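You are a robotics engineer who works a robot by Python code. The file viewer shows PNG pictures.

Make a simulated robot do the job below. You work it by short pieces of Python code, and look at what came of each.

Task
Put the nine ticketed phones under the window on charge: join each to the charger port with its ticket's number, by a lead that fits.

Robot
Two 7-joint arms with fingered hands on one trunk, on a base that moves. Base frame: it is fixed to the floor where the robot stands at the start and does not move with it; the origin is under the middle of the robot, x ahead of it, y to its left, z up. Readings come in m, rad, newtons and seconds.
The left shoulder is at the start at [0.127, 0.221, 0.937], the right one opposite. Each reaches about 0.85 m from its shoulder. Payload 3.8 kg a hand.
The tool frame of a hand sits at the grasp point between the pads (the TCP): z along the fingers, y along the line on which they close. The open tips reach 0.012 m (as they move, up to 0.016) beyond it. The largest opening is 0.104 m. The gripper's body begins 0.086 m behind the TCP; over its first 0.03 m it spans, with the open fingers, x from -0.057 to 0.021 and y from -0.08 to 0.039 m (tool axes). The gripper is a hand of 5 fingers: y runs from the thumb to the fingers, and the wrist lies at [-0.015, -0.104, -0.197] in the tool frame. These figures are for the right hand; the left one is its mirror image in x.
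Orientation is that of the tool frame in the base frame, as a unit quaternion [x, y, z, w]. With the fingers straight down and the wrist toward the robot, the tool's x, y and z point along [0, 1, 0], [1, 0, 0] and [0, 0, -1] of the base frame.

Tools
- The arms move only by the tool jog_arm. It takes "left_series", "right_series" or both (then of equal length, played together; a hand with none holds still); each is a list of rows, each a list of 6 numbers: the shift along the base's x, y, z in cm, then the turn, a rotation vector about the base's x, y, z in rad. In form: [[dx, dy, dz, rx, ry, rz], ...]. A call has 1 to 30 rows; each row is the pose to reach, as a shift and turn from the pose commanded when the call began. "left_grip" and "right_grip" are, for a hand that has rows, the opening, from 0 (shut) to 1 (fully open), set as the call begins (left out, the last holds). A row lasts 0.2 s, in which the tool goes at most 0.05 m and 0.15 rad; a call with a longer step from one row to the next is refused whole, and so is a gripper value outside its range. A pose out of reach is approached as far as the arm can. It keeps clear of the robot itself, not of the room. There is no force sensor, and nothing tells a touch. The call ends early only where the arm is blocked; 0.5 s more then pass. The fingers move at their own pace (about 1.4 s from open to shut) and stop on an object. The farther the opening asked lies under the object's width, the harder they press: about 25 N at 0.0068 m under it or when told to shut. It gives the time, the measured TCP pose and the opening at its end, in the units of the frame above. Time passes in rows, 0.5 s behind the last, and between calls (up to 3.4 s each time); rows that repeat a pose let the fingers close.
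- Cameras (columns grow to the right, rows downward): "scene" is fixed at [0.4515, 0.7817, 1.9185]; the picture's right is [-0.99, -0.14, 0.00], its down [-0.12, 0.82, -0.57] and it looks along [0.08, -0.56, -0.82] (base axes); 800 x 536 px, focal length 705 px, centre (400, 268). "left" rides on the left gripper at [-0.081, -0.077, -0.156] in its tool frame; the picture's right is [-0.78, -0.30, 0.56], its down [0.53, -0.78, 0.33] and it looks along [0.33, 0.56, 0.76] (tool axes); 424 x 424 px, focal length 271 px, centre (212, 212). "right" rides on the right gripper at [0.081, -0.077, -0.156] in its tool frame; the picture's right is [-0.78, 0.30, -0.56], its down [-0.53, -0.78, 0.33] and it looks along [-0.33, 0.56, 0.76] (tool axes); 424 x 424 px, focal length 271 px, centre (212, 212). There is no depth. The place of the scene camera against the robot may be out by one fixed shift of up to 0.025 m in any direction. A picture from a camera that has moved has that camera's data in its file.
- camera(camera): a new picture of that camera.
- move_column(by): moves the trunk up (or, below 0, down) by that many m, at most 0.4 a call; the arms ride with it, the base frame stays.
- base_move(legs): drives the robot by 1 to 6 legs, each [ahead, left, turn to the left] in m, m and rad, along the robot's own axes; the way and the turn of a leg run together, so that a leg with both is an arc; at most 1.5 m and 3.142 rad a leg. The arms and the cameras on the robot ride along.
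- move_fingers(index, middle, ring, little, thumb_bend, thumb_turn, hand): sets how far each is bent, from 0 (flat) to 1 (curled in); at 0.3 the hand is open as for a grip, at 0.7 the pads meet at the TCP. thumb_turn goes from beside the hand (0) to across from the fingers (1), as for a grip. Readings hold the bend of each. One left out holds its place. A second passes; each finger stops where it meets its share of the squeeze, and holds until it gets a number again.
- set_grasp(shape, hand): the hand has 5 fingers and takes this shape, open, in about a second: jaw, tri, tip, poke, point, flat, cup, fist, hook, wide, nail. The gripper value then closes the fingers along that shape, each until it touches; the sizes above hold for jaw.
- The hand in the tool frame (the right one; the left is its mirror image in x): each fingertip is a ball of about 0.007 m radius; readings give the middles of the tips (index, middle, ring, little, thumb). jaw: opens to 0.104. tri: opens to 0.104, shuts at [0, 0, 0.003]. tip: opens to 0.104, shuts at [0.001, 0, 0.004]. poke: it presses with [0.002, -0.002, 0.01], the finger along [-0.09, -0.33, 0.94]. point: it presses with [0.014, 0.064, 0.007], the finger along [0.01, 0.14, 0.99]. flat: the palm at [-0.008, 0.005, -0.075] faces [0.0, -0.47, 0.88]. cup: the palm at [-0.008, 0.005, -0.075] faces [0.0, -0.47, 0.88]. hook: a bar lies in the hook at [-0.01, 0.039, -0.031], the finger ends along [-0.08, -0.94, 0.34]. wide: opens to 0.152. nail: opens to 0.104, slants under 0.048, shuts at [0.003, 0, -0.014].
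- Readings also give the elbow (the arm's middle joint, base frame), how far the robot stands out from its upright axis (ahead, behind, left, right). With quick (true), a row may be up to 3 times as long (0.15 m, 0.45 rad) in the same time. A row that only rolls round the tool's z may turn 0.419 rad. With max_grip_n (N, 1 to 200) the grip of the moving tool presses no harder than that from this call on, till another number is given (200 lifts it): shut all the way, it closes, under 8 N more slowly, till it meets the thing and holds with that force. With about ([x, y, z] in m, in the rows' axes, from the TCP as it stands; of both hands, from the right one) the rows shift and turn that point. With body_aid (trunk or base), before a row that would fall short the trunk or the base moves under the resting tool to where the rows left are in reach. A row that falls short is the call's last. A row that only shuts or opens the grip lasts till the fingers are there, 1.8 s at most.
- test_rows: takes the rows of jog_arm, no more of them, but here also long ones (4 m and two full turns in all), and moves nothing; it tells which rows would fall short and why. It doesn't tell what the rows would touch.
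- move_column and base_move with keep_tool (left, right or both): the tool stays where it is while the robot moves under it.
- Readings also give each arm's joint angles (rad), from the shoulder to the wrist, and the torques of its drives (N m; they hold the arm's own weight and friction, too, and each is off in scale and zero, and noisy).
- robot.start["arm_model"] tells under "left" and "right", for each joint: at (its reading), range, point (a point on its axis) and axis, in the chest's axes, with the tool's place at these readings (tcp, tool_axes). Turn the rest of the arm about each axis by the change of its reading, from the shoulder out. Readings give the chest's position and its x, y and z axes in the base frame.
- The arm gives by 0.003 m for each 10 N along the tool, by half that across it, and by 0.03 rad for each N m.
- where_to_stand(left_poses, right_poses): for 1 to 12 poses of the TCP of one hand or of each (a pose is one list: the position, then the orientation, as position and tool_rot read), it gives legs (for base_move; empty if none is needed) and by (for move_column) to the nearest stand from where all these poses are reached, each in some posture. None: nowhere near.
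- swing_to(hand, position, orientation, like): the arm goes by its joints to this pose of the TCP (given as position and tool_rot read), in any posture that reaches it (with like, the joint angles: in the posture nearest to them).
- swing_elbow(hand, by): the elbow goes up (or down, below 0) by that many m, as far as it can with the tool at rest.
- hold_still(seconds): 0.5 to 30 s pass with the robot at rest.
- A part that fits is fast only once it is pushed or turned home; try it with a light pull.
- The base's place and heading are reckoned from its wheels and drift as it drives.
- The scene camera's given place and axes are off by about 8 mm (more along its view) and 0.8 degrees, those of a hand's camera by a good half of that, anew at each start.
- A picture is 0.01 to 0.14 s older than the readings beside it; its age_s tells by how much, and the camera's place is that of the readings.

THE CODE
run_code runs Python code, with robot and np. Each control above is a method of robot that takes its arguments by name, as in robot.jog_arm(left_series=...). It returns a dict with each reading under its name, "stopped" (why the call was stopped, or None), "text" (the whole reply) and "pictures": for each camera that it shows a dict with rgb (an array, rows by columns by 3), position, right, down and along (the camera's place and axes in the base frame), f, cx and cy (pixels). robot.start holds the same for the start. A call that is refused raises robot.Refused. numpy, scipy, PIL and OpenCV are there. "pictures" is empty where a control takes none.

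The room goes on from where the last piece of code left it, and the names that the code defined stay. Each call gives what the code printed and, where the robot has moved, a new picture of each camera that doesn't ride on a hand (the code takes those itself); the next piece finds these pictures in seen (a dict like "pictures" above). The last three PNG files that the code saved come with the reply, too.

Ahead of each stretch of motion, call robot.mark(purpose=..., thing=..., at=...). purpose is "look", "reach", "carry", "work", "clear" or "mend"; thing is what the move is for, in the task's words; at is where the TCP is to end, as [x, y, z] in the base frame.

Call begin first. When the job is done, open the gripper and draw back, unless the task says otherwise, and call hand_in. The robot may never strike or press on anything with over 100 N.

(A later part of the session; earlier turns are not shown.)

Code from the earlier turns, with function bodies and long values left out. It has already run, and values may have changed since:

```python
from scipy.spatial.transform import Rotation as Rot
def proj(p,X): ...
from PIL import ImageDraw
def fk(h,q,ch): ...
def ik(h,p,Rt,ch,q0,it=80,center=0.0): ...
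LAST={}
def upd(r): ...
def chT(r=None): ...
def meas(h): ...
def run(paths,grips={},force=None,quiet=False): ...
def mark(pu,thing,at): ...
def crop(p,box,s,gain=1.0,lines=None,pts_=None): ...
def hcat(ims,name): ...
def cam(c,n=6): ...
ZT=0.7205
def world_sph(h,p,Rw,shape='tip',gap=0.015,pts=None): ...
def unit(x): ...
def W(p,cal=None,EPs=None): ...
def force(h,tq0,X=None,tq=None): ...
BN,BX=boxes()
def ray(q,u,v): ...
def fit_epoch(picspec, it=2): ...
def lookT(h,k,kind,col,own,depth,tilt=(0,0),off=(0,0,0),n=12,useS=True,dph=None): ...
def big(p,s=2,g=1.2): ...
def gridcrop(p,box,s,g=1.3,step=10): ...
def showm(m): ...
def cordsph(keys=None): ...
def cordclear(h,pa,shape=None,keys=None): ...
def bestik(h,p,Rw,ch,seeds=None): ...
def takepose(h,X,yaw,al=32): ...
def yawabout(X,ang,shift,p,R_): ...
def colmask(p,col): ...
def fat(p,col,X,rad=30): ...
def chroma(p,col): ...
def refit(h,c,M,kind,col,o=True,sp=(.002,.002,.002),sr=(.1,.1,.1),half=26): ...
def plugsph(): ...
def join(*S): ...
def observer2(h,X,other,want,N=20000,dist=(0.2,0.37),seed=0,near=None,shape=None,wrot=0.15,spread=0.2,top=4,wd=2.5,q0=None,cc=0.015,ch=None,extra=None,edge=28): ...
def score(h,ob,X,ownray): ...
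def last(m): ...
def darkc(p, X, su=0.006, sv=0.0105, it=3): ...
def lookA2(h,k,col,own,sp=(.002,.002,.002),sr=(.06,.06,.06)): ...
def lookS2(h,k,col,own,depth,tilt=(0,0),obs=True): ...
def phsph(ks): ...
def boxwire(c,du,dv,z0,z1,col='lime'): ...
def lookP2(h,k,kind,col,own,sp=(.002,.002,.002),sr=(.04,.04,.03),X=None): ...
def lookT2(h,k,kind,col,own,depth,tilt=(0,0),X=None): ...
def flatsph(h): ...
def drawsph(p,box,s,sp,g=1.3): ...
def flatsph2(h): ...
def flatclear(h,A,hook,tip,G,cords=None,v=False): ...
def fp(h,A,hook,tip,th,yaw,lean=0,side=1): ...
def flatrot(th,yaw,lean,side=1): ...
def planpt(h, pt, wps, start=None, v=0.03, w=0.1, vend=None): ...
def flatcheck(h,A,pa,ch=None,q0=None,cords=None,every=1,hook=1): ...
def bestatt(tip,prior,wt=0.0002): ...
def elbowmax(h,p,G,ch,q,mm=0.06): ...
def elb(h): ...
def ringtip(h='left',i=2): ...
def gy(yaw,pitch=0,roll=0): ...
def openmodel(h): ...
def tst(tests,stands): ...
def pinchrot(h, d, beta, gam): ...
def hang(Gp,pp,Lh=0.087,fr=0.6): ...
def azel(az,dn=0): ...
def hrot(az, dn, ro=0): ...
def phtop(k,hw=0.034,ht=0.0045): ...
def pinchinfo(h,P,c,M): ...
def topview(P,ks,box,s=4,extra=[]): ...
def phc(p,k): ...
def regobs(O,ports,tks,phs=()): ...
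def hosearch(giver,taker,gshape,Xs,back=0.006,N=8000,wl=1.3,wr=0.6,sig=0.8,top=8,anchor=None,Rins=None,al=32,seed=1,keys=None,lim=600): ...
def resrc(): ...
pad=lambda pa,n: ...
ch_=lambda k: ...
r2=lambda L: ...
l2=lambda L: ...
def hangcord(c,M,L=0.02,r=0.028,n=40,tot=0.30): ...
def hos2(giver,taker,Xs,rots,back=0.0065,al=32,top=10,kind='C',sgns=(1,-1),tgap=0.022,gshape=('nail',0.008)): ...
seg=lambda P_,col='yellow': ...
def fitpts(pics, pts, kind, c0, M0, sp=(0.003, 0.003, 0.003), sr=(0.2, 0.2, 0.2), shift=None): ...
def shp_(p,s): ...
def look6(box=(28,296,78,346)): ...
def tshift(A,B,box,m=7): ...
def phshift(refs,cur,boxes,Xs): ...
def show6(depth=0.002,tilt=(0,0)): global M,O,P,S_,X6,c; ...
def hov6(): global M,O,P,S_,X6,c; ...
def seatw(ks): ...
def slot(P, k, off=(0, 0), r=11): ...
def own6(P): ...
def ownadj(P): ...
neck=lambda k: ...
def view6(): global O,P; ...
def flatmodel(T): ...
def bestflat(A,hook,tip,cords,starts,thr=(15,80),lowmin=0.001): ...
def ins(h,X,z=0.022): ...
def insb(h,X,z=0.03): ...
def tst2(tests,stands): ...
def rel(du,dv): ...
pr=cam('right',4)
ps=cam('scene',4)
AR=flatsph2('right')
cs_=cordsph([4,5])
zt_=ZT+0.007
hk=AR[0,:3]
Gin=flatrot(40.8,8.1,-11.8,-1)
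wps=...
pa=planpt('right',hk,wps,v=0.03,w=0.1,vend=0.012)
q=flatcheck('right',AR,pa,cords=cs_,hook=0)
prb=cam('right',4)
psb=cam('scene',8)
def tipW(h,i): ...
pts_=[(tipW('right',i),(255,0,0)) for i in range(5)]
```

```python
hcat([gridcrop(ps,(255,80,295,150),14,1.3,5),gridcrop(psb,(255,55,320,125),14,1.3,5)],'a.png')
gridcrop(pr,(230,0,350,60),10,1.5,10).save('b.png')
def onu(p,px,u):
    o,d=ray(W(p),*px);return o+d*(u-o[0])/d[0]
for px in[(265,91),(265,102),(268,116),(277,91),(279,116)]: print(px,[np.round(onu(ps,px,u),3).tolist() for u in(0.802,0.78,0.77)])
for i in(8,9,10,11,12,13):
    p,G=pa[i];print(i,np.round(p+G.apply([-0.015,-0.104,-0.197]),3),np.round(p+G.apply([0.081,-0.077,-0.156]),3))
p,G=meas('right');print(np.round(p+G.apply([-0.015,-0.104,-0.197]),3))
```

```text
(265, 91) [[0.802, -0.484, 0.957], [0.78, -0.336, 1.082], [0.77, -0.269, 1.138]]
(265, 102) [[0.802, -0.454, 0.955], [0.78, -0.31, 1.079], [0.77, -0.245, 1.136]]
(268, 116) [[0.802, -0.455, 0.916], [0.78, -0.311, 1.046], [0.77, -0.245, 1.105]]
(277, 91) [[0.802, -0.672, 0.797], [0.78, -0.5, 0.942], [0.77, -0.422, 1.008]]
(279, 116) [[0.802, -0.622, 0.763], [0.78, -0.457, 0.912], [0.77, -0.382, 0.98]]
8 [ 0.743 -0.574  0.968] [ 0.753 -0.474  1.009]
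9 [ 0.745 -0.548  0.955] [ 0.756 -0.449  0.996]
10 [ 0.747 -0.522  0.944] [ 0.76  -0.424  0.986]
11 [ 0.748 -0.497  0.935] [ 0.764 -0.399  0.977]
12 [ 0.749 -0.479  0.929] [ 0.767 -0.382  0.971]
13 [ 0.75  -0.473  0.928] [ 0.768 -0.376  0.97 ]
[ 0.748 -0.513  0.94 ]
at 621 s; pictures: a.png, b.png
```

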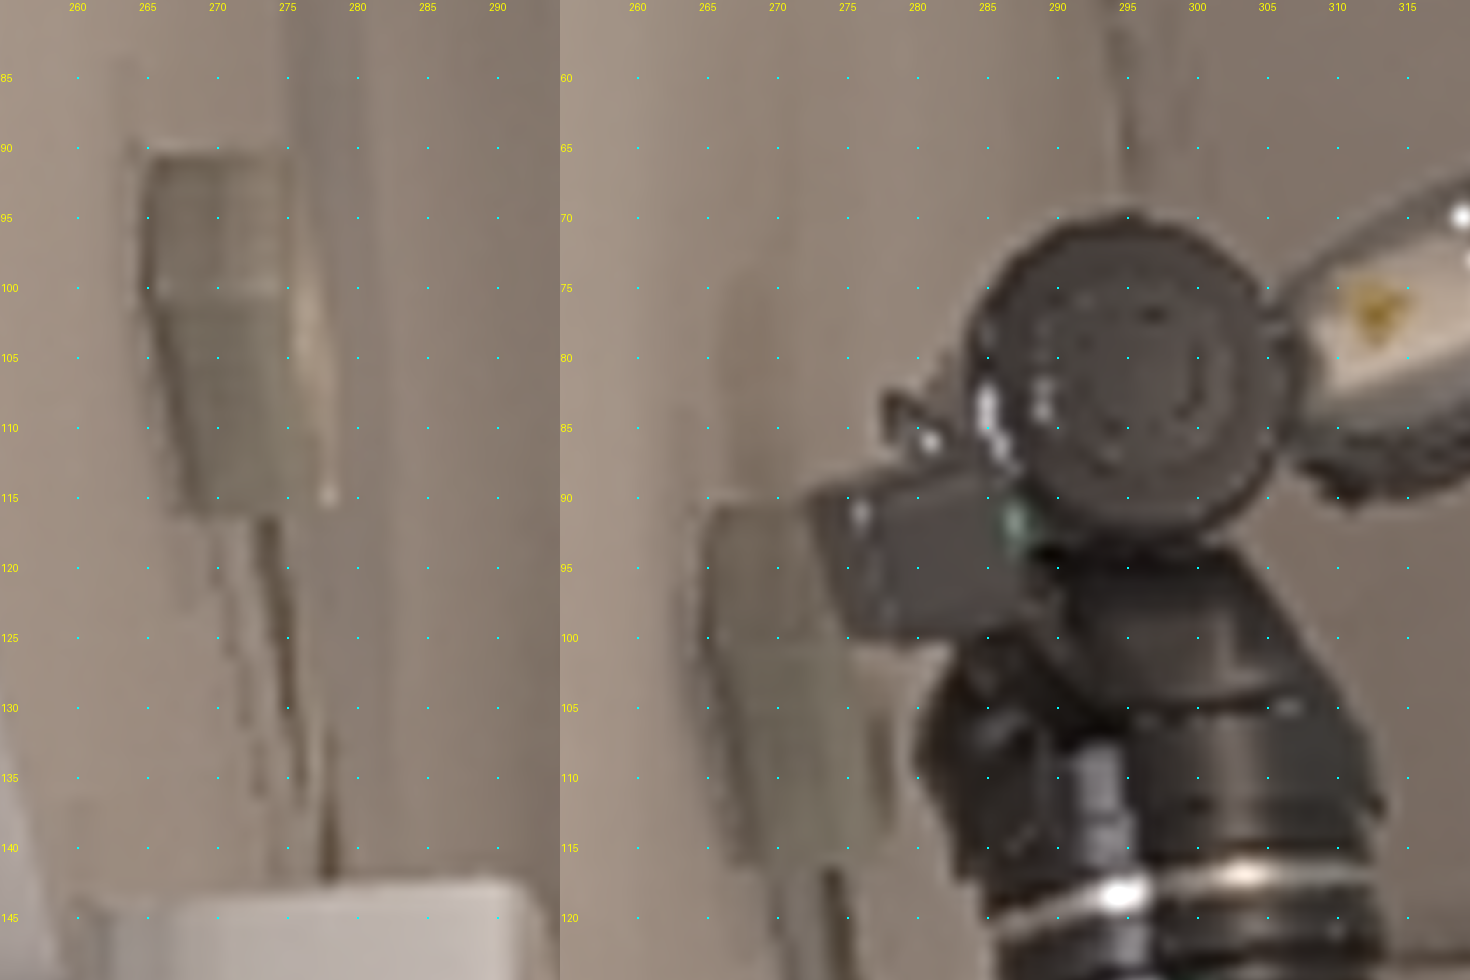

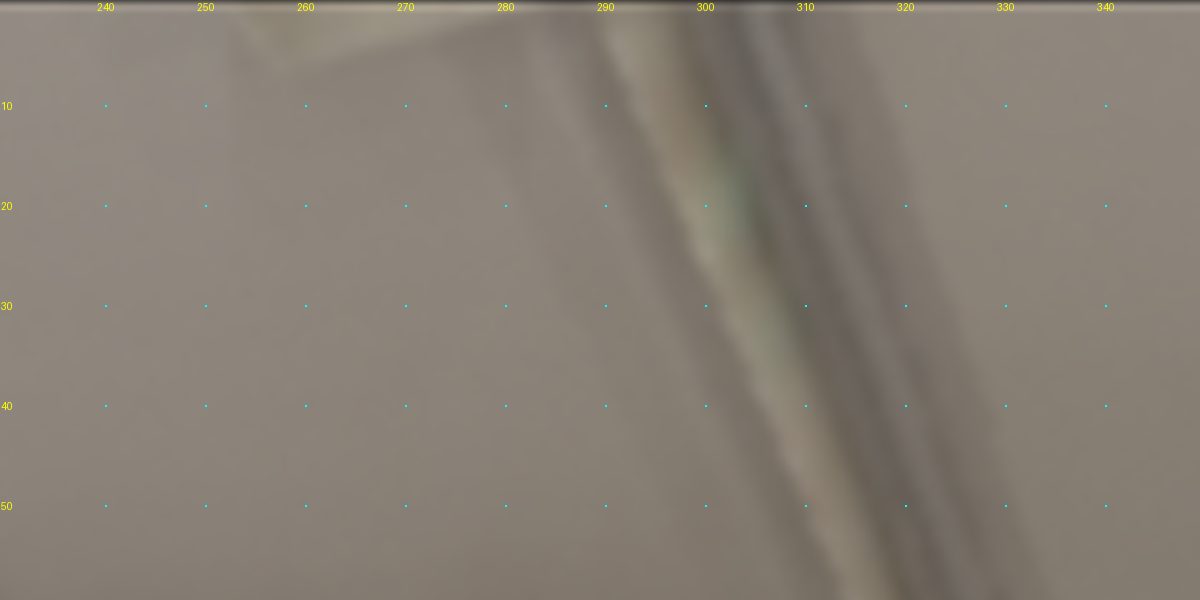

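```python
if 'box' not in BN:
    BN+=['box','mains'];BX=np.vstack([BX,[0.776,0.81,-0.495,-0.451,0.911,0.961],[0.793,0.81,-0.482,-0.468,0.74,0.92]])
from scipy.optimize import minimize
def gsearch(A,hook,tip,thr=(12,80)):
    res=[]
    for th in range(thr[0],thr[1],4):
        for yw in range(0,22,3):
            for ln in range(-36,41,6):
                m,low=flatclear('right',A,hook,tip,flatrot(th,yw,ln,-1),None);res.append((m-3*max(0,0.001-low),th,yw,ln))
    res.sort(reverse=True);return res
for hook in(0,1):
    tip=[0.774,-0.269,zt_];res=gsearch(AR,hook,tip);print(hook,[(round(r[0],4),)+r[1:] for r in res[:6]])
    b=bestflat(AR,hook,tip,cs_,[np.array(r[1:],float) for r in res[:4]],thr=(10,80));print(b);flatclear('right',AR,hook,tip,flatrot(*b[0][1],-1),cs_,True)
```

```text
0 [(np.float64(-0.0024), 64, 6, 24), (np.float64(-0.0035), 64, 15, 24), (np.float64(-0.0035), 64, 9, 24), (np.float64(-0.0035), 64, 12, 24), (np.float64(-0.0035), 60, 6, 24), (np.float64(-0.0039), 56, 3, 24)]
[(np.float64(-0.0013), [64.5, 13.4, 22.9]), (np.float64(-0.0013), [64.4, 13.5, 22.9])]
{'rack': (0.0234, 43), 'wall': (0.0117, 34), 'sill': (-0.0013, 35), 'ph4': (0.0259, 43), 'ph9': (0.0063, 23), 'ph5': (-0.001, 25)} next lowest 0.0009 2
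1 [(np.float64(-0.0001), 12, 9, -6), (np.float64(-0.0016), 16, 9, -6), (np.float64(-0.0019), 28, 9, 0), (np.float64(-0.0024), 28, 12, -6), (np.float64(-0.0025), 12, 6, 6), (np.float64(-0.0032), 24, 6, 12)]
[(np.float64(0.0005), [11.0, 8.7, -6.0]), (np.float64(0.0004), [11.7, 8.9, -6.3])]
{'rack': (0.0004, 32), 'wall': (0.0025, 2), 'ph5': (0.0158, 25), 'ph7': (0.0005, 32), 'box': (0.0006, 35), 'mains': (0.0005, 34)} next lowest 0.0046 17
at 621 s; pictures: none, as the robot has not moved
```

```python
a=np.asarray(ps['rgb'],float);b=np.asarray(psb['rgb'],float)
d=np.clip(128+3*(b-a*(b[300:500,330:450].mean()/a[300:500,330:450].mean())),0,255)
def sphdraw(im,p,box,s,C,r,col=(255,255,0)):
    q=W(p);d=ImageDraw.Draw(im)
    for c,rr in zip(C,r):
        z=(c-q['position'])@q['along']
        if z<0.02: continue
        x,y=(proj(q,c)-box[:2]+.5)*s;R_=rr*q['f']/z*s;d.ellipse([x-R_,y-R_,x+R_,y+R_],outline=col)
    return im
p,G=meas('right');C,r=world_sph('right',p,G,AR,0)
box=np.array([255,55,335,165]);im1=sphdraw(crop(psb,tuple(box),9,1.5),psb,box,9,C[26:37],r[26:37])
p,G=meas('left');C,r=world_sph('left',p,G,'tip',0.02)
box2=np.array([450,310,560,400]);im2=sphdraw(crop(psb,tuple(box2),9,1.5),psb,box2,9,C[r>0.02],r[r>0.02])
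hcat([im1,im2],'a.png')
crop(dict(rgb=d),(290,130,380,300),5).save('b.png')
```

```text
at 621 s; pictures: a.png, b.png
```

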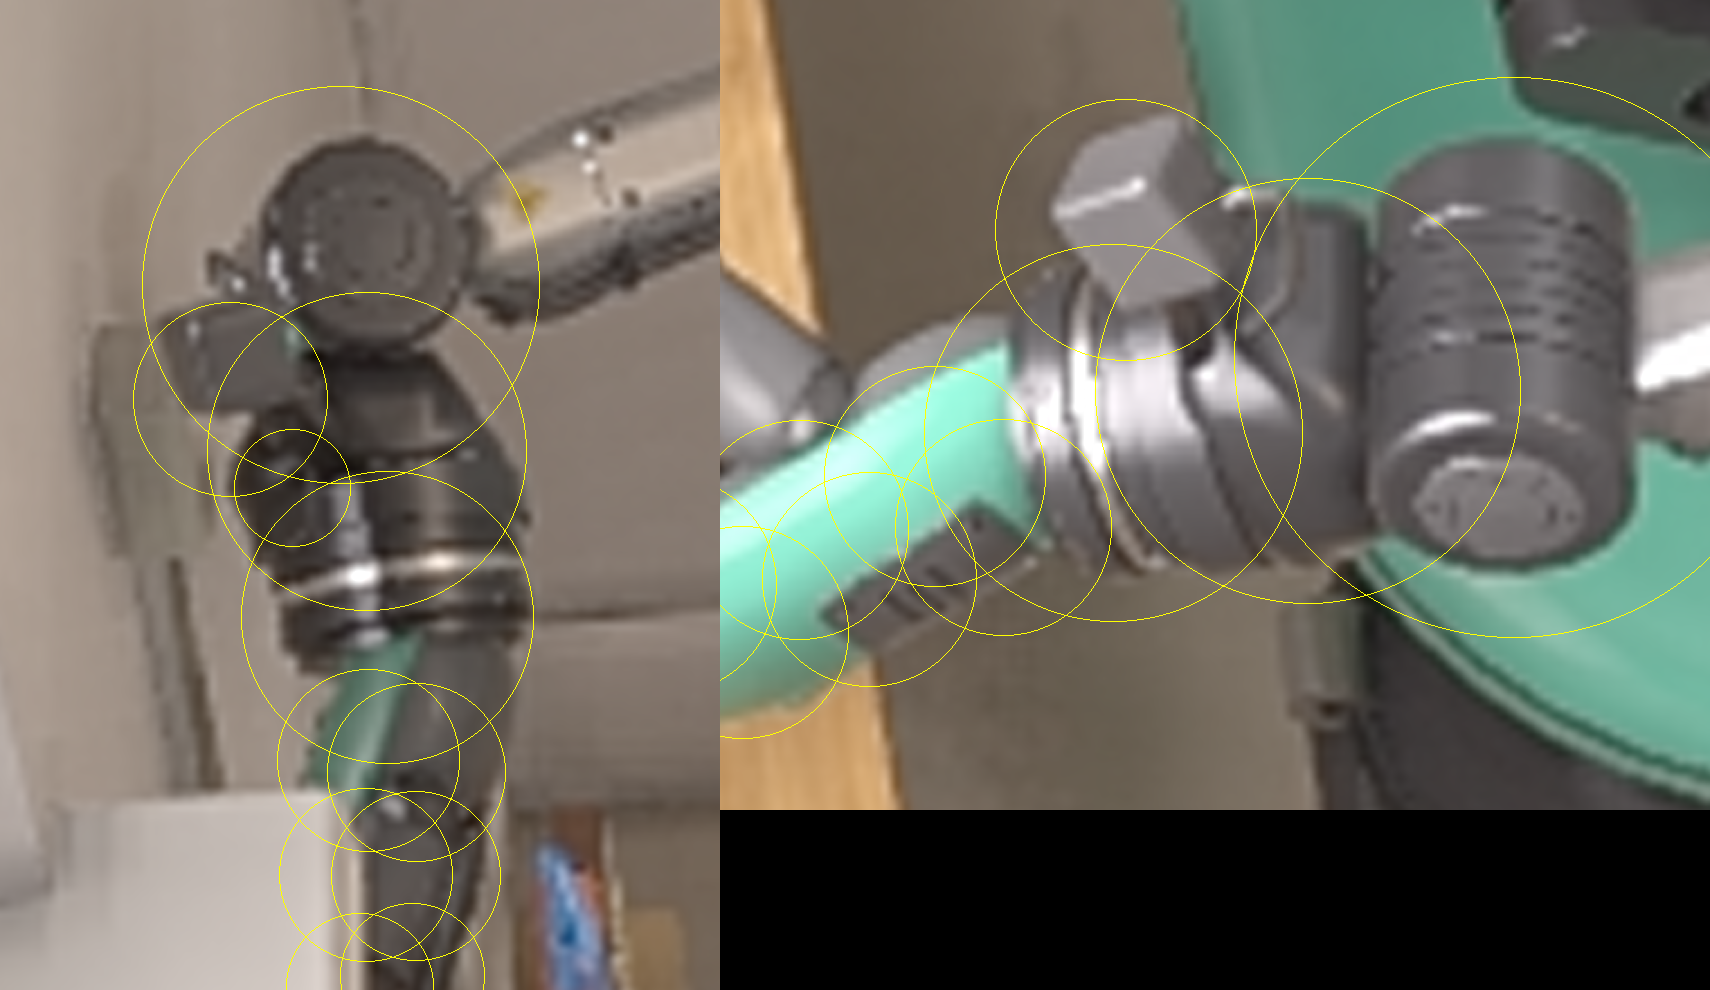

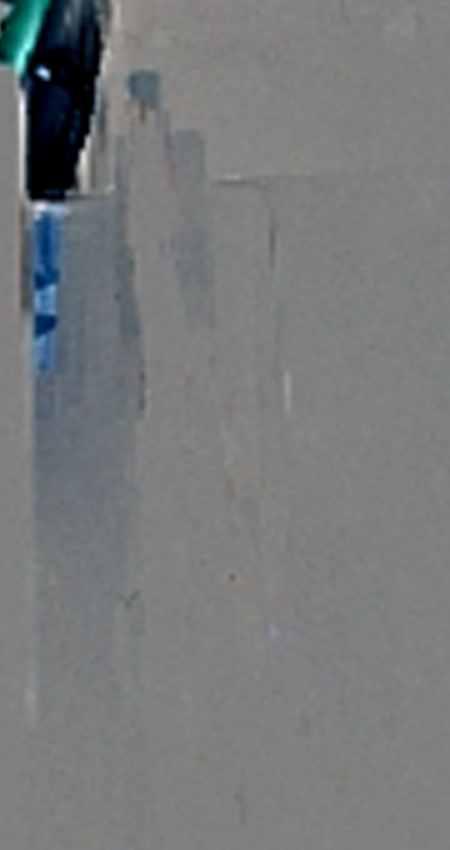

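```python
def cylpts(c,a,r,s0,s1,ns=7,nr=20):
    a=unit(a);e1=unit(np.cross(a,[0.3,0.5,0.81]));e2=np.cross(a,e1);t=np.linspace(0,2*np.pi,nr,endpoint=False)
    return np.vstack([c+a*s+r*(np.outer(np.cos(t),e1)+np.outer(np.sin(t),e2)) for s in np.linspace(s0,s1,ns)])
def wristpts(h,p,G,q,ch,ns=7):
    x,Rm,pts,ax=fk(h,q,ch);s=-1 if h=='left' else 1;wc=p+G.apply([s*-0.015,-0.104,-0.197]);a7=ax[6]*np.sign(ax[6]@(p-wc))
    return np.vstack([cylpts(wc,ax[5],0.0255,-0.04,0.04,ns),cylpts(wc,a7,0.031,0.03,0.08,ns)]),ax[5],G.inv().apply(a7)
ims=[]
for h,bx in(('right',box),('left',box2)):
    p,G=meas(h);P_,a6,a7=wristpts(h,p,G,np.array(LAST[h+'_joint angles']),chT(),2);print(h,np.round(a6,2),np.round(a7,2),P_[:,0].max())
    ims.append(crop(psb,tuple(bx),9,1.5,pts_=[(X,(255,255,0)) for X in P_]+([(np.array([u,v,z]),(255,0,0)) for u in(0.778,0.802) for v in(-0.49,-0.455) for z in(0.915,0.957)] if h=='right' else [])))
hcat(ims,'a.png')
print(np.round([onu(pr,px,u) for px in[(257.5,6)] for u in(0.802,0.79)],3))
```

```text
right [-0.26  0.58  0.77] [0.  0.6 0.8] 0.7831538456771109
left [0.23 0.96 0.14] [0.  0.6 0.8] 0.4373446532720718
[[ 0.802 -0.443  0.889]
 [ 0.79  -0.452  0.903]]
at 621 s; pictures: a.png
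```

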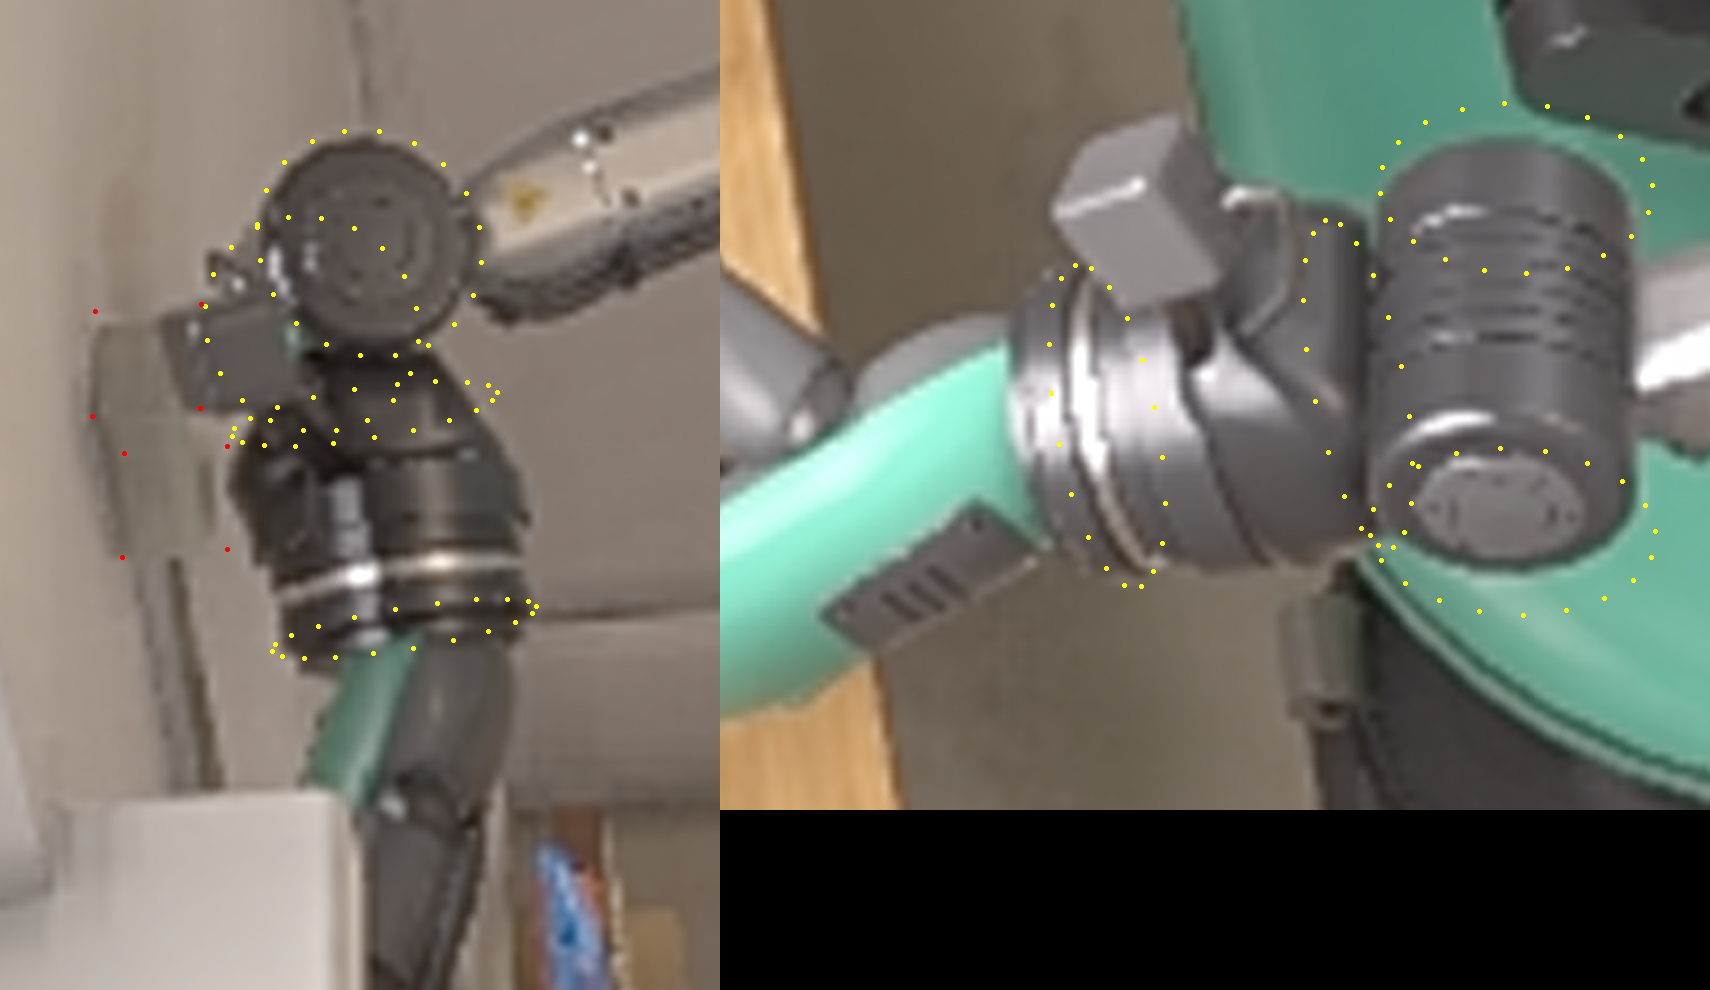

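```python
BX[BN.index('box')]=[0.778,0.81,-0.489,-0.455,0.912,0.958];BX[BN.index('mains')]=[0.791,0.81,-0.480,-0.468,0.74,0.92]
qR=np.array(LAST['right_joint angles']);chN=chT()
def fc2(tip,x,hook=0,A=None,v=False,q0=None):
    A=AR if A is None else A
    G=flatrot(*x,-1) if not isinstance(x,Rot) else x;p=np.array(tip)-G.apply(A[hook,:3]);C,r=world_sph('right',p,G,A)
    q,e,m,pts=ik('right',p,G,chN,qR if q0 is None else q0,12,0.0)
    keep=np.ones(len(C),bool);keep[32:35]=False;idx=np.r_[np.where(keep)[0]]
    P_,_,_=wristpts('right',p,G,q,chN);low=C[:,2]-r-(C[hook,2]-r[hook]);low[hook]=9
    C2=np.vstack([C[keep],P_]);r2_=np.r_[r[keep],np.zeros(len(P_))];idx=np.r_[idx,np.full(len(P_)//2,106),np.full(len(P_)//2,107)]
    D=np.maximum(BX[None,:,0::2]-C2[:,None],C2[:,None]-BX[None,:,1::2]);d=np.linalg.norm(np.maximum(D,0),axis=2)+np.minimum(D.max(2),0)-r2_[:,None];d[:,0]=9
    if v: print(np.round(tip,3),np.round(x,1) if not isinstance(x,Rot) else '',' '.join('%s %.1f(%d)'%(BN[j],1e3*d[:,j].min(),idx[d[:,j].argmin()]) for j in range(len(BN)) if d[:,j].min()<0.016),'low %.1f(%d)'%(1e3*low.min(),low.argmin()),'e%.3f'%e)
    return d.min()-e,low.min()
def opt2(v_,hook,starts,ulim=(0.769,0.781),A=None,dz=0):
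    out=[]
    def f(x):
        m,low=fc2([x[3]/1000,v_,zt_+dz],x[:3],hook,A);return -m+3*max(0,0.001-low)+max(0,ulim[0]-x[3]/1000,x[3]/1000-ulim[1])*3
    for s in starts:
        s=np.array(s,float);r=minimize(f,s,method='Nelder-Mead',options=dict(xatol=0.1,fatol=2e-5,initial_simplex=np.array([s,s+[5,0,0,0],s+[0,3,0,0],s+[0,0,6,0],s+[0,0,0,3]])));out.append((round(-r.fun,4),np.round(r.x,1).tolist()))
    b=max(out);fc2([b[1][3]/1000,v_,zt_+dz],b[1][:3],hook,A,True);return b
print(fc2(pa[11][0]+pa[11][1].apply(hk),pa[11][1],0,None,True))
for v_ in(-0.271,-0.29,-0.31,-0.33):
    opt2(v_,0,[(41,10,-10,776),(42,12,0,779)])
opt2(-0.271,1,[(30,10,-6,776),(36,12,0,779)])
AR2=AR.copy();AR2[1,:3]+=[0,-0.008,0.007];AR2[1,0]+=0.0
```

```text
[ 0.774 -0.31   0.746]  wall 9.8(3) ph7 8.8(31) box 1.9(107) mains 14.9(107) low 0.9(1) e0.000
(np.float64(0.0019331306492995411), np.float64(0.0008701858241937366))
[ 0.775 -0.271  0.728] [41.6 10.8 -7.8] rack 10.9(20) wall 8.2(3) ph5 6.5(31) ph7 7.4(31) box 6.7(106) mains 12.8(106) low 1.0(1) e0.000
[ 0.779 -0.29   0.728] [43.1 12.3  2.1] rack 14.6(20) wall 10.1(2) ph5 6.4(25) ph7 6.3(31) box 6.5(106) low 1.0(1) e0.000
[ 0.781 -0.31   0.728] [43.1 12.2  2.2] wall 8.3(2) ph5 8.7(25) ph7 8.3(31) box 8.3(106) low 1.0(1) e0.000
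[ 0.781 -0.33   0.728] [44.9 12.3  7.3] wall 9.9(2) ph5 9.4(24) ph7 9.4(31) box 9.3(107) low 1.9(1) e0.000
[ 0.774 -0.271  0.728] [32.8  8.4  1.1] wall 6.2(2) ph5 6.2(107) ph7 6.3(107) box 7.2(106) mains 6.3(106) low 5.0(0) e0.000
at 621 s; pictures: none, as the robot has not moved
```

```python
p,G=meas('right');fc2(p+G.apply(hk),G,0,None,True)
for i in range(8,14): fc2(pa[i][0]+pa[i][1].apply(hk),pa[i][1],0,None,True)
i=10
for j in(9,10,11): print(j,np.round((p-pa[j][0])*1e3,1),np.round((G*pa[j][1].inv()).as_rotvec()*1e3))
print(ps.keys(), ps.get('t'), LAST['clock'])
# elbow/forearm
x,Rm,pts,ax=fk('right',qR,chN);print(np.round(pts,3))
L_=[]
for nm in('box','ph5','ph7','ph9','ph4'):
    b=BX[BN.index(nm)];z=b[5];c=[(b[0],b[2],z),(b[1],b[2],z),(b[1],b[3],z),(b[0],b[3],z)]
    if nm!='box': L_+=[(np.array(c[i]),np.array(c[(i+1)%4]),(0,255,0)) for i in range(4)]
L_+=[(np.array([0.797,-0.1,ZT]),np.array([0.797,-0.4,ZT]),(255,0,0)),(np.array([0.726,-0.1,0.772]),np.array([0.726,-0.4,0.772]),(255,0,0))]
C,r_=world_sph('right',p,G,AR,0);bx=np.array([0,0,424,424])
sphdraw(crop(prb,tuple(bx),3,1.6,lines=L_),prb,bx,3,C[:32],r_[:32]).save('a.png')
```

```text
[ 0.774 -0.327  0.751]  wall 10.3(3) ph7 11.0(31) box 1.7(107) mains 15.6(107) low 0.8(1) e0.000
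[ 0.773 -0.389  0.777]  wall 13.3(3) box 4.9(39) mains 15.3(38) low 0.8(1) e0.000
[ 0.774 -0.363  0.765]  wall 12.1(3) ph7 15.9(29) box 8.5(39) low 0.8(1) e0.000
[ 0.774 -0.336  0.754]  wall 11.0(3) ph7 10.5(30) box 4.3(107) low 0.8(1) e0.000
[ 0.774 -0.31   0.746]  wall 9.8(3) ph7 8.8(31) box 1.9(107) mains 14.9(107) low 0.9(1) e0.000
[ 0.774 -0.291  0.741]  wall 8.8(3) ph5 14.4(30) ph7 8.4(31) box 0.6(106) mains 13.0(106) low 0.9(1) e0.000
[ 0.774 -0.285  0.74 ]  wall 8.2(35) ph5 12.5(30) ph7 8.4(31) box -1.3(106) mains 9.8(106) low 0.9(1) e0.000
9 [  2.4  36.8 -11.9] [ 10.  26. -11.]
10 [ 1.   9.7 -2.7] [ 4.  8. -1.]
11 [ -0.6 -17.4   4.1] [ -4. -14.  13.]
dict_keys(['position', 'right', 'down', 'along', 'f', 'cx', 'cy', 'age_s', 'rgb', 'cam', 'ep']) None 621.2
[[ 0.149 -0.497  0.938]
 [ 0.149 -0.566  0.938]
 [ 0.233 -0.591  0.94 ]
 [ 0.437 -0.621  0.943]
 [ 0.545 -0.605  0.944]
 [ 0.749 -0.514  0.943]
 [ 0.743 -0.471  0.909]]
at 621 s; pictures: a.png
```

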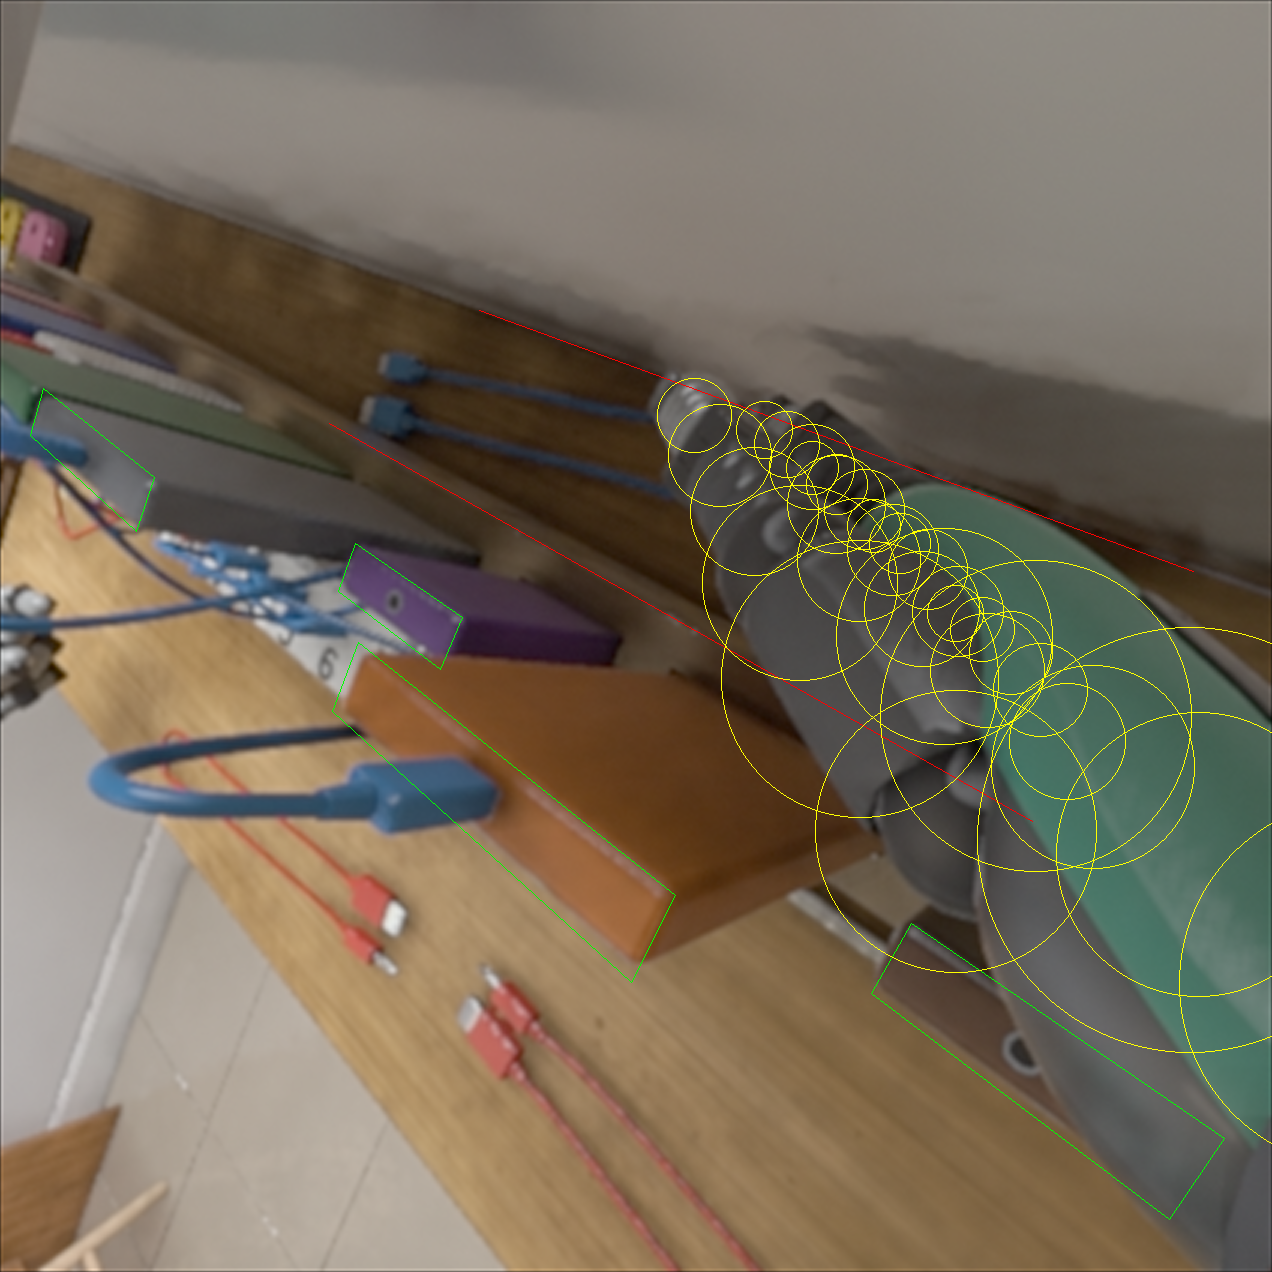

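```python
BXs=BX.copy()
for nm in('ph5','ph7'): BX[BN.index(nm),1]-=0.003
BX[BN.index('box'),0]-=0.002
SOL={}
for v_,dz in((-0.31,0.012),(-0.29,0.010),(-0.272,0.008),(-0.272,0),(-0.29,0),(-0.31,0),(-0.33,0),(-0.37,0),(-0.42,0)):
    SOL[v_,dz]=opt2(v_,0,[(41.6,11.5,-6,776),(43,12.5,2,779)],dz=dz)
BX[:]=BXs
```

```text
[ 0.779 -0.31   0.74 ] [42.7 12.9 -0.9] wall 8.3(3) ph5 11.8(25) ph7 8.2(31) box 8.1(107) low 1.0(1) e0.000
[ 0.776 -0.29   0.738] [42.3 12.4 -3.8] wall 9.4(3) ph5 11.5(25) ph7 5.8(31) box 5.8(106) low 1.0(1) e0.000
[ 0.776 -0.272  0.736] [41.7 13.1 -7.6] rack 14.0(20) wall 6.1(3) ph5 6.0(31) ph7 7.4(31) box 6.1(106) low 1.0(1) e0.000
[ 0.775 -0.272  0.728] [41.6 11.8 -8. ] rack 9.7(20) wall 7.7(3) ph5 7.5(31) ph7 8.1(31) box 7.5(106) mains 15.7(106) low 1.0(1) e0.000
[ 0.78  -0.29   0.728] [43.  13.5  1.4] rack 13.6(20) wall 8.8(2) ph5 9.1(25) ph7 7.6(31) box 7.3(106) low 1.0(1) e0.000
[ 0.78  -0.31   0.728] [43.1 12.9  2.9] rack 14.9(20) wall 9.2(2) ph5 9.3(25) ph7 9.2(31) box 9.2(106) low 1.0(1) e0.000
[ 0.778 -0.33   0.728] [44.3 12.2  7.2] rack 15.7(20) wall 12.5(2) ph5 9.8(24) ph7 9.7(31) box 10.0(107) low 1.5(1) e0.000
[ 0.775 -0.37   0.728] [46.2 11.3  5.2] rack 15.1(20) wall 15.1(2) ph7 15.1(24) box 15.1(107) low 2.7(1) e0.000
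[ 0.771 -0.42   0.728] [43.3  8.7  5.1]  low 1.0(1) e0.000
at 621 s; pictures: none, as the robot has not moved
```

```python
mark('reach','lead for phone 8',np.array([0.775,-0.27,zt_+0.007])-flatrot(41.6,12,-7.5,-1).apply(hk))
upd(robot.move_fingers(little=0.11,hand='right'));AR=flatsph2('right');AR[35,3]=0.021;hk=AR[0,:3];print(np.round(AR[:2,:3],4))
wps=[([0.777,-0.322,0.741],flatrot(41.8,12.3,-4,-1)),([0.777,-0.295,zt_+0.008],flatrot(41.6,12.3,-5,-1)),([0.775,-0.270,zt_+0.007],flatrot(41.2,12.2,-7.5,-1))]
pa=planpt('right',hk,wps,v=0.010,w=0.03,vend=0.005)
for p,G in pa: fc2(p+G.apply(hk),G,0,None,True)
```

```text
[[-0.0327  0.0985 -0.0235]
 [-0.0518  0.0683 -0.0283]]
[ 0.775 -0.326  0.749]  wall 9.8(3) ph7 9.0(31) box 4.0(107) low 4.4(1) e0.000
[ 0.777 -0.324  0.743]  wall 8.7(3) ph5 15.9(24) ph7 5.3(31) box 8.5(107) low 4.1(1) e0.000
[ 0.777 -0.317  0.739]  rack 15.8(19) wall 8.3(3) ph5 13.2(25) ph7 3.6(31) box 10.6(107) low 4.0(1) e0.000
[ 0.777 -0.308  0.737]  rack 15.3(19) wall 8.1(3) ph5 10.3(25) ph7 3.7(31) box 11.1(107) low 4.0(1) e0.000
[ 0.777 -0.299  0.736]  rack 15.1(19) wall 7.8(3) ph5 10.2(25) ph7 3.8(31) box 7.5(106) low 4.1(1) e0.000
[ 0.777 -0.289  0.735]  rack 14.5(20) wall 7.6(3) ph5 9.6(30) ph7 3.6(31) box 7.3(106) low 4.2(1) e0.000
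[ 0.776 -0.28   0.735]  rack 13.6(20) wall 7.7(3) ph5 7.4(30) ph7 3.1(31) box 7.6(106) low 4.3(1) e0.000
[ 0.775 -0.273  0.735]  rack 12.8(20) wall 7.9(3) ph5 4.5(31) ph7 4.3(31) box 8.1(106) low 4.4(1) e0.000
[ 0.775 -0.27   0.734]  rack 12.5(19) wall 7.9(3) ph5 3.3(31) ph7 5.2(31) box 8.3(106) low 4.5(1) e0.000
at 622 s; pictures: scene
```

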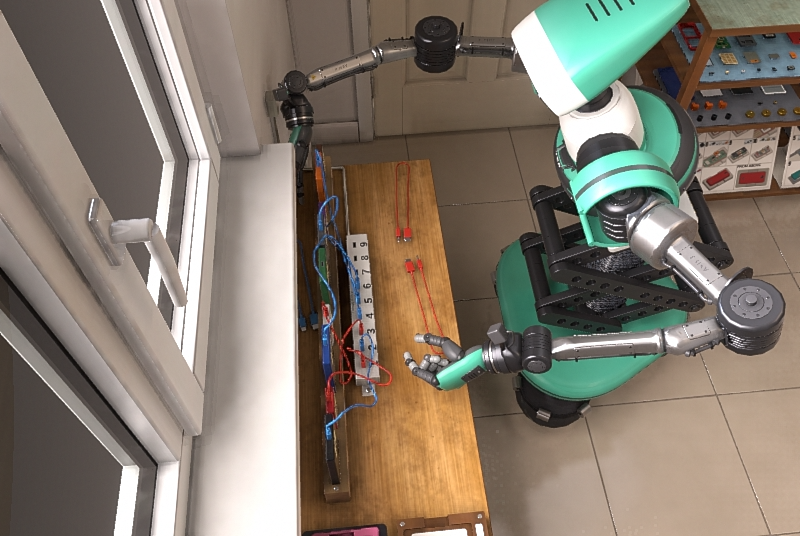

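```python
run({'right':pa})
tq0=np.array(LAST['right_joint torques'])
pr=cam('right',4);ps2=cam('scene',6)
print([np.round(tipW('right',i),4) for i in range(5)])
pts_=[(tipW('right',i),(255,0,0)) for i in range(5)]
hcat([crop(pr,(0,0,424,424),2,1.6,pts_=pts_),crop(ps2,(250,60,380,270),4,1.6,pts_=pts_)],'a.png')
```

```text
right at [ 0.6969 -0.2679  0.8061] off mm [ 0.6  1.9 -0.1] mrad [ 0.  6. -1.] gap 0.0384 idx [ 0.0115  0.097  -0.025 ] thb [ 0.0399  0.0555 -0.0474] q [ 1.99  0.2  -1.6   0.74 -0.7   1.19 -2.54] tq [17.3  -1.07  6.04  1.25  0.88 -0.32 -0.06]
[array([ 0.7869, -0.2428,  0.7682]), array([ 0.7842, -0.2484,  0.7444]), array([ 0.7751, -0.2681,  0.7339]), array([ 0.7507, -0.2943,  0.7386]), array([ 0.778 , -0.2564,  0.8208])]
at 624 s; pictures: scene, a.png
```

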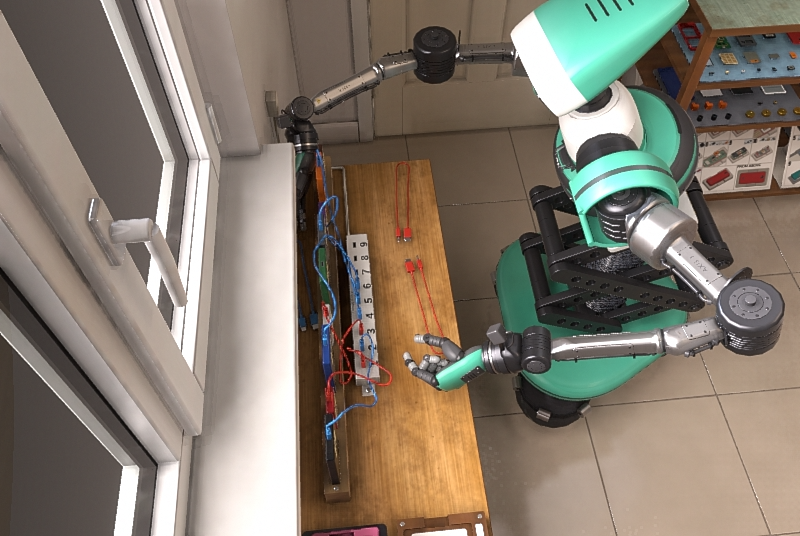

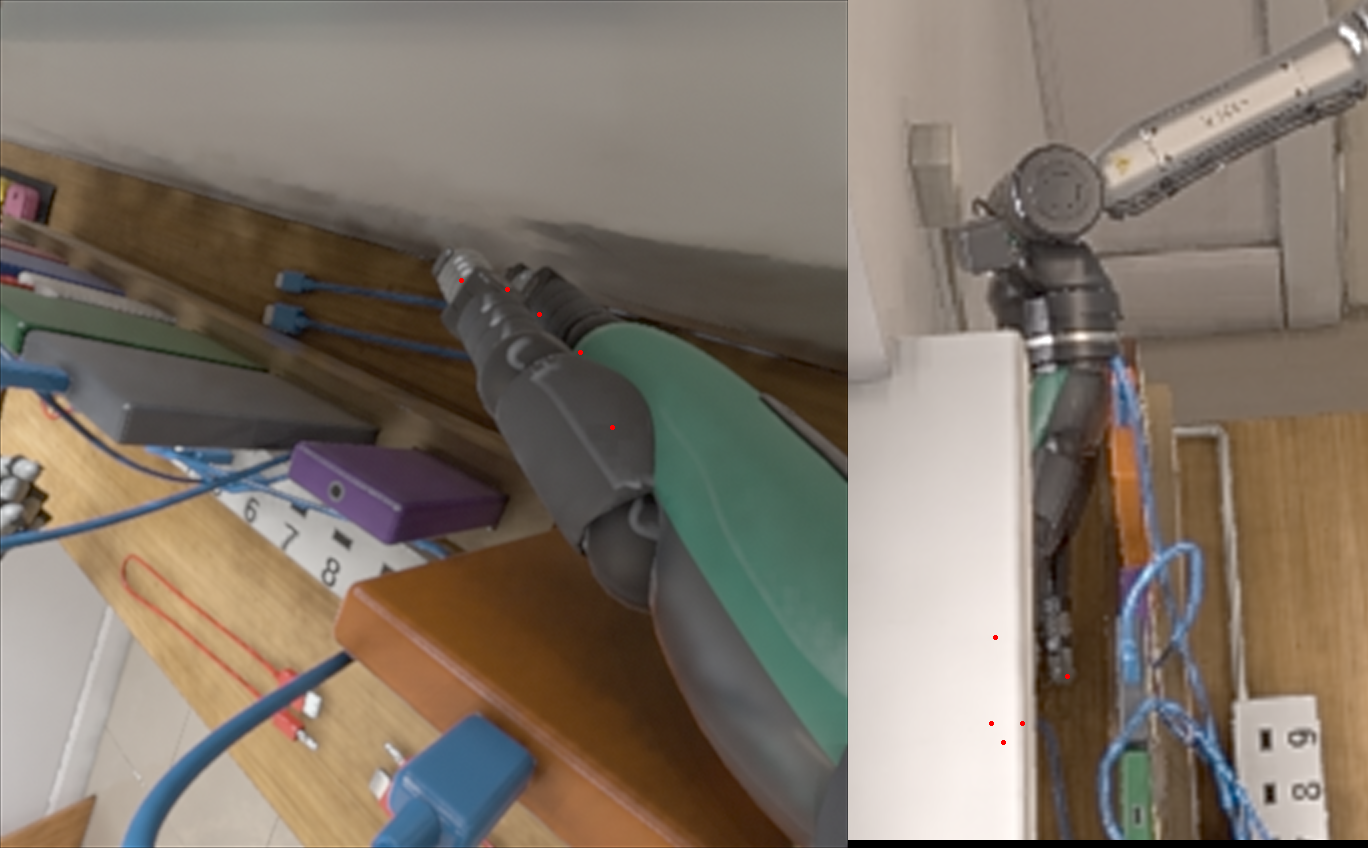

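```python
G=flatrot(41.4,12.1,-7.3,-1)
mark('work','lead for phone 8',np.array([0.775,-0.271,zt_-0.002])-G.apply(hk))
pa=planpt('right',hk,[([0.775,-0.271,zt_-0.0015],G)],v=0.003,w=0.03)
run({'right':pa});print([np.round(tipW('right',i),4) for i in (2,3)],LAST['right_bend'],LAST['right_fingertips'][2]);print(force('right',tq0,tipW('right',2)))
```

```text
right at [ 0.6985 -0.2711  0.7983] off mm [ 2.3 -0.3  0.8] mrad [ 1.  0. -3.] gap 0.0384 idx [ 0.0115  0.097  -0.025 ] thb [ 0.0399  0.0555 -0.0474] q [ 1.98  0.21 -1.6   0.74 -0.71  1.18 -2.56] tq [16.48 -1.62  5.62  1.33  0.61 -0.3  -0.12]
[array([ 0.7762, -0.2707,  0.7281]), array([ 0.7529, -0.2976,  0.7313])] [0.0, 0.0, 0.0, 0.11, 0.7, 0.0] [-0.0315, 0.0972, -0.0228]
(array([-0.7, -0.9,  1.7]), array([ 0.08, -0.17,  0.07, -0.02, -0.13,  0.08, -0.07]))
at 625 s; pictures: scene
```

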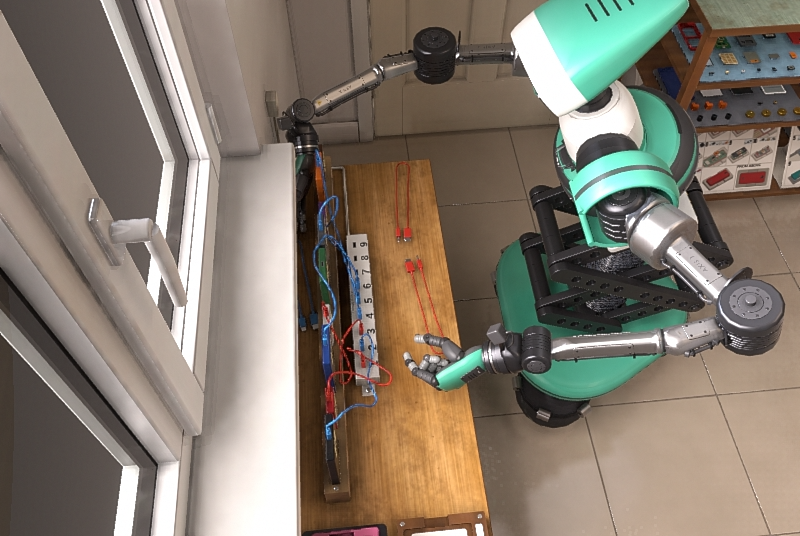

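```python
zz=zt_-0.0027
pa=planpt('right',hk,[([0.7755,-0.277,zz],flatrot(41.4,12.2,-6.5,-1)),([0.777,-0.30,zz],flatrot(42,12.4,-3,-1)),([0.777,-0.335,zz],flatrot(43,12.2,2,-1))],v=0.008,w=0.03)
print(min(fc2(p+G.apply(hk),G)[0] for p,G in pa));[fc2(p+G.apply(hk),G,0,None,True) for p,G in pa[::3]]
mark('work','lead for phone 8',pa[-1][0])
run({'right':pa});print([np.round(tipW('right',i),4) for i in (2,3)],LAST['right_bend'],LAST['right_fingertips'][2]);print(force('right',tq0,tipW('right',2)))
pr=cam('right',4);ps3=cam('scene',6)
hcat([crop(pr,(0,0,424,424),2,1.6),crop(ps2,(280,130,350,340),4,1.8),crop(ps3,(280,130,350,340),4,1.8)],'a.png')
```

```text
0.0026816545950511424
[ 0.775 -0.274  0.725]  rack 8.2(20) wall 8.1(3) ph5 5.4(31) ph7 3.9(31) box 11.7(106) low 4.4(1) e0.000
[ 0.777 -0.296  0.725]  rack 9.9(20) wall 8.7(3) ph5 9.1(25) ph7 3.6(31) box 11.7(106) low 4.0(1) e0.000
[ 0.777 -0.317  0.725]  rack 10.7(20) wall 10.9(3) ph5 10.2(25) ph7 4.0(31) box 14.6(107) low 3.6(1) e0.000
[ 0.777 -0.335  0.725]  rack 11.5(20) wall 12.0(2) ph5 11.8(24) ph7 5.0(31) box 14.1(107) low 3.4(1) e0.000
right at [ 0.6922 -0.3427  0.7867] off mm [ 1.2 -2.5 -0.5] mrad [ 3. -3. -6.] gap 0.0384 idx [ 0.0115  0.097  -0.025 ] thb [ 0.0399  0.0555 -0.0474] q [ 1.98  0.36 -1.59  0.84 -0.76  1.25 -2.72] tq [16.73 -1.12  5.82  0.73  0.51 -0.01  0.05]
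[array([ 0.7786, -0.3359,  0.7258]), array([ 0.7564, -0.3662,  0.7278])] [0.0, 0.0, 0.0, 0.11, 0.7, 0.0] [-0.0305, 0.0988, -0.023]
(array([0.6, 1.1, 0.7]), array([-0.04, -0.61,  0.31, -0.31, -0.14,  0.09,  0.03]))
at 628 s; pictures: scene, a.png
```

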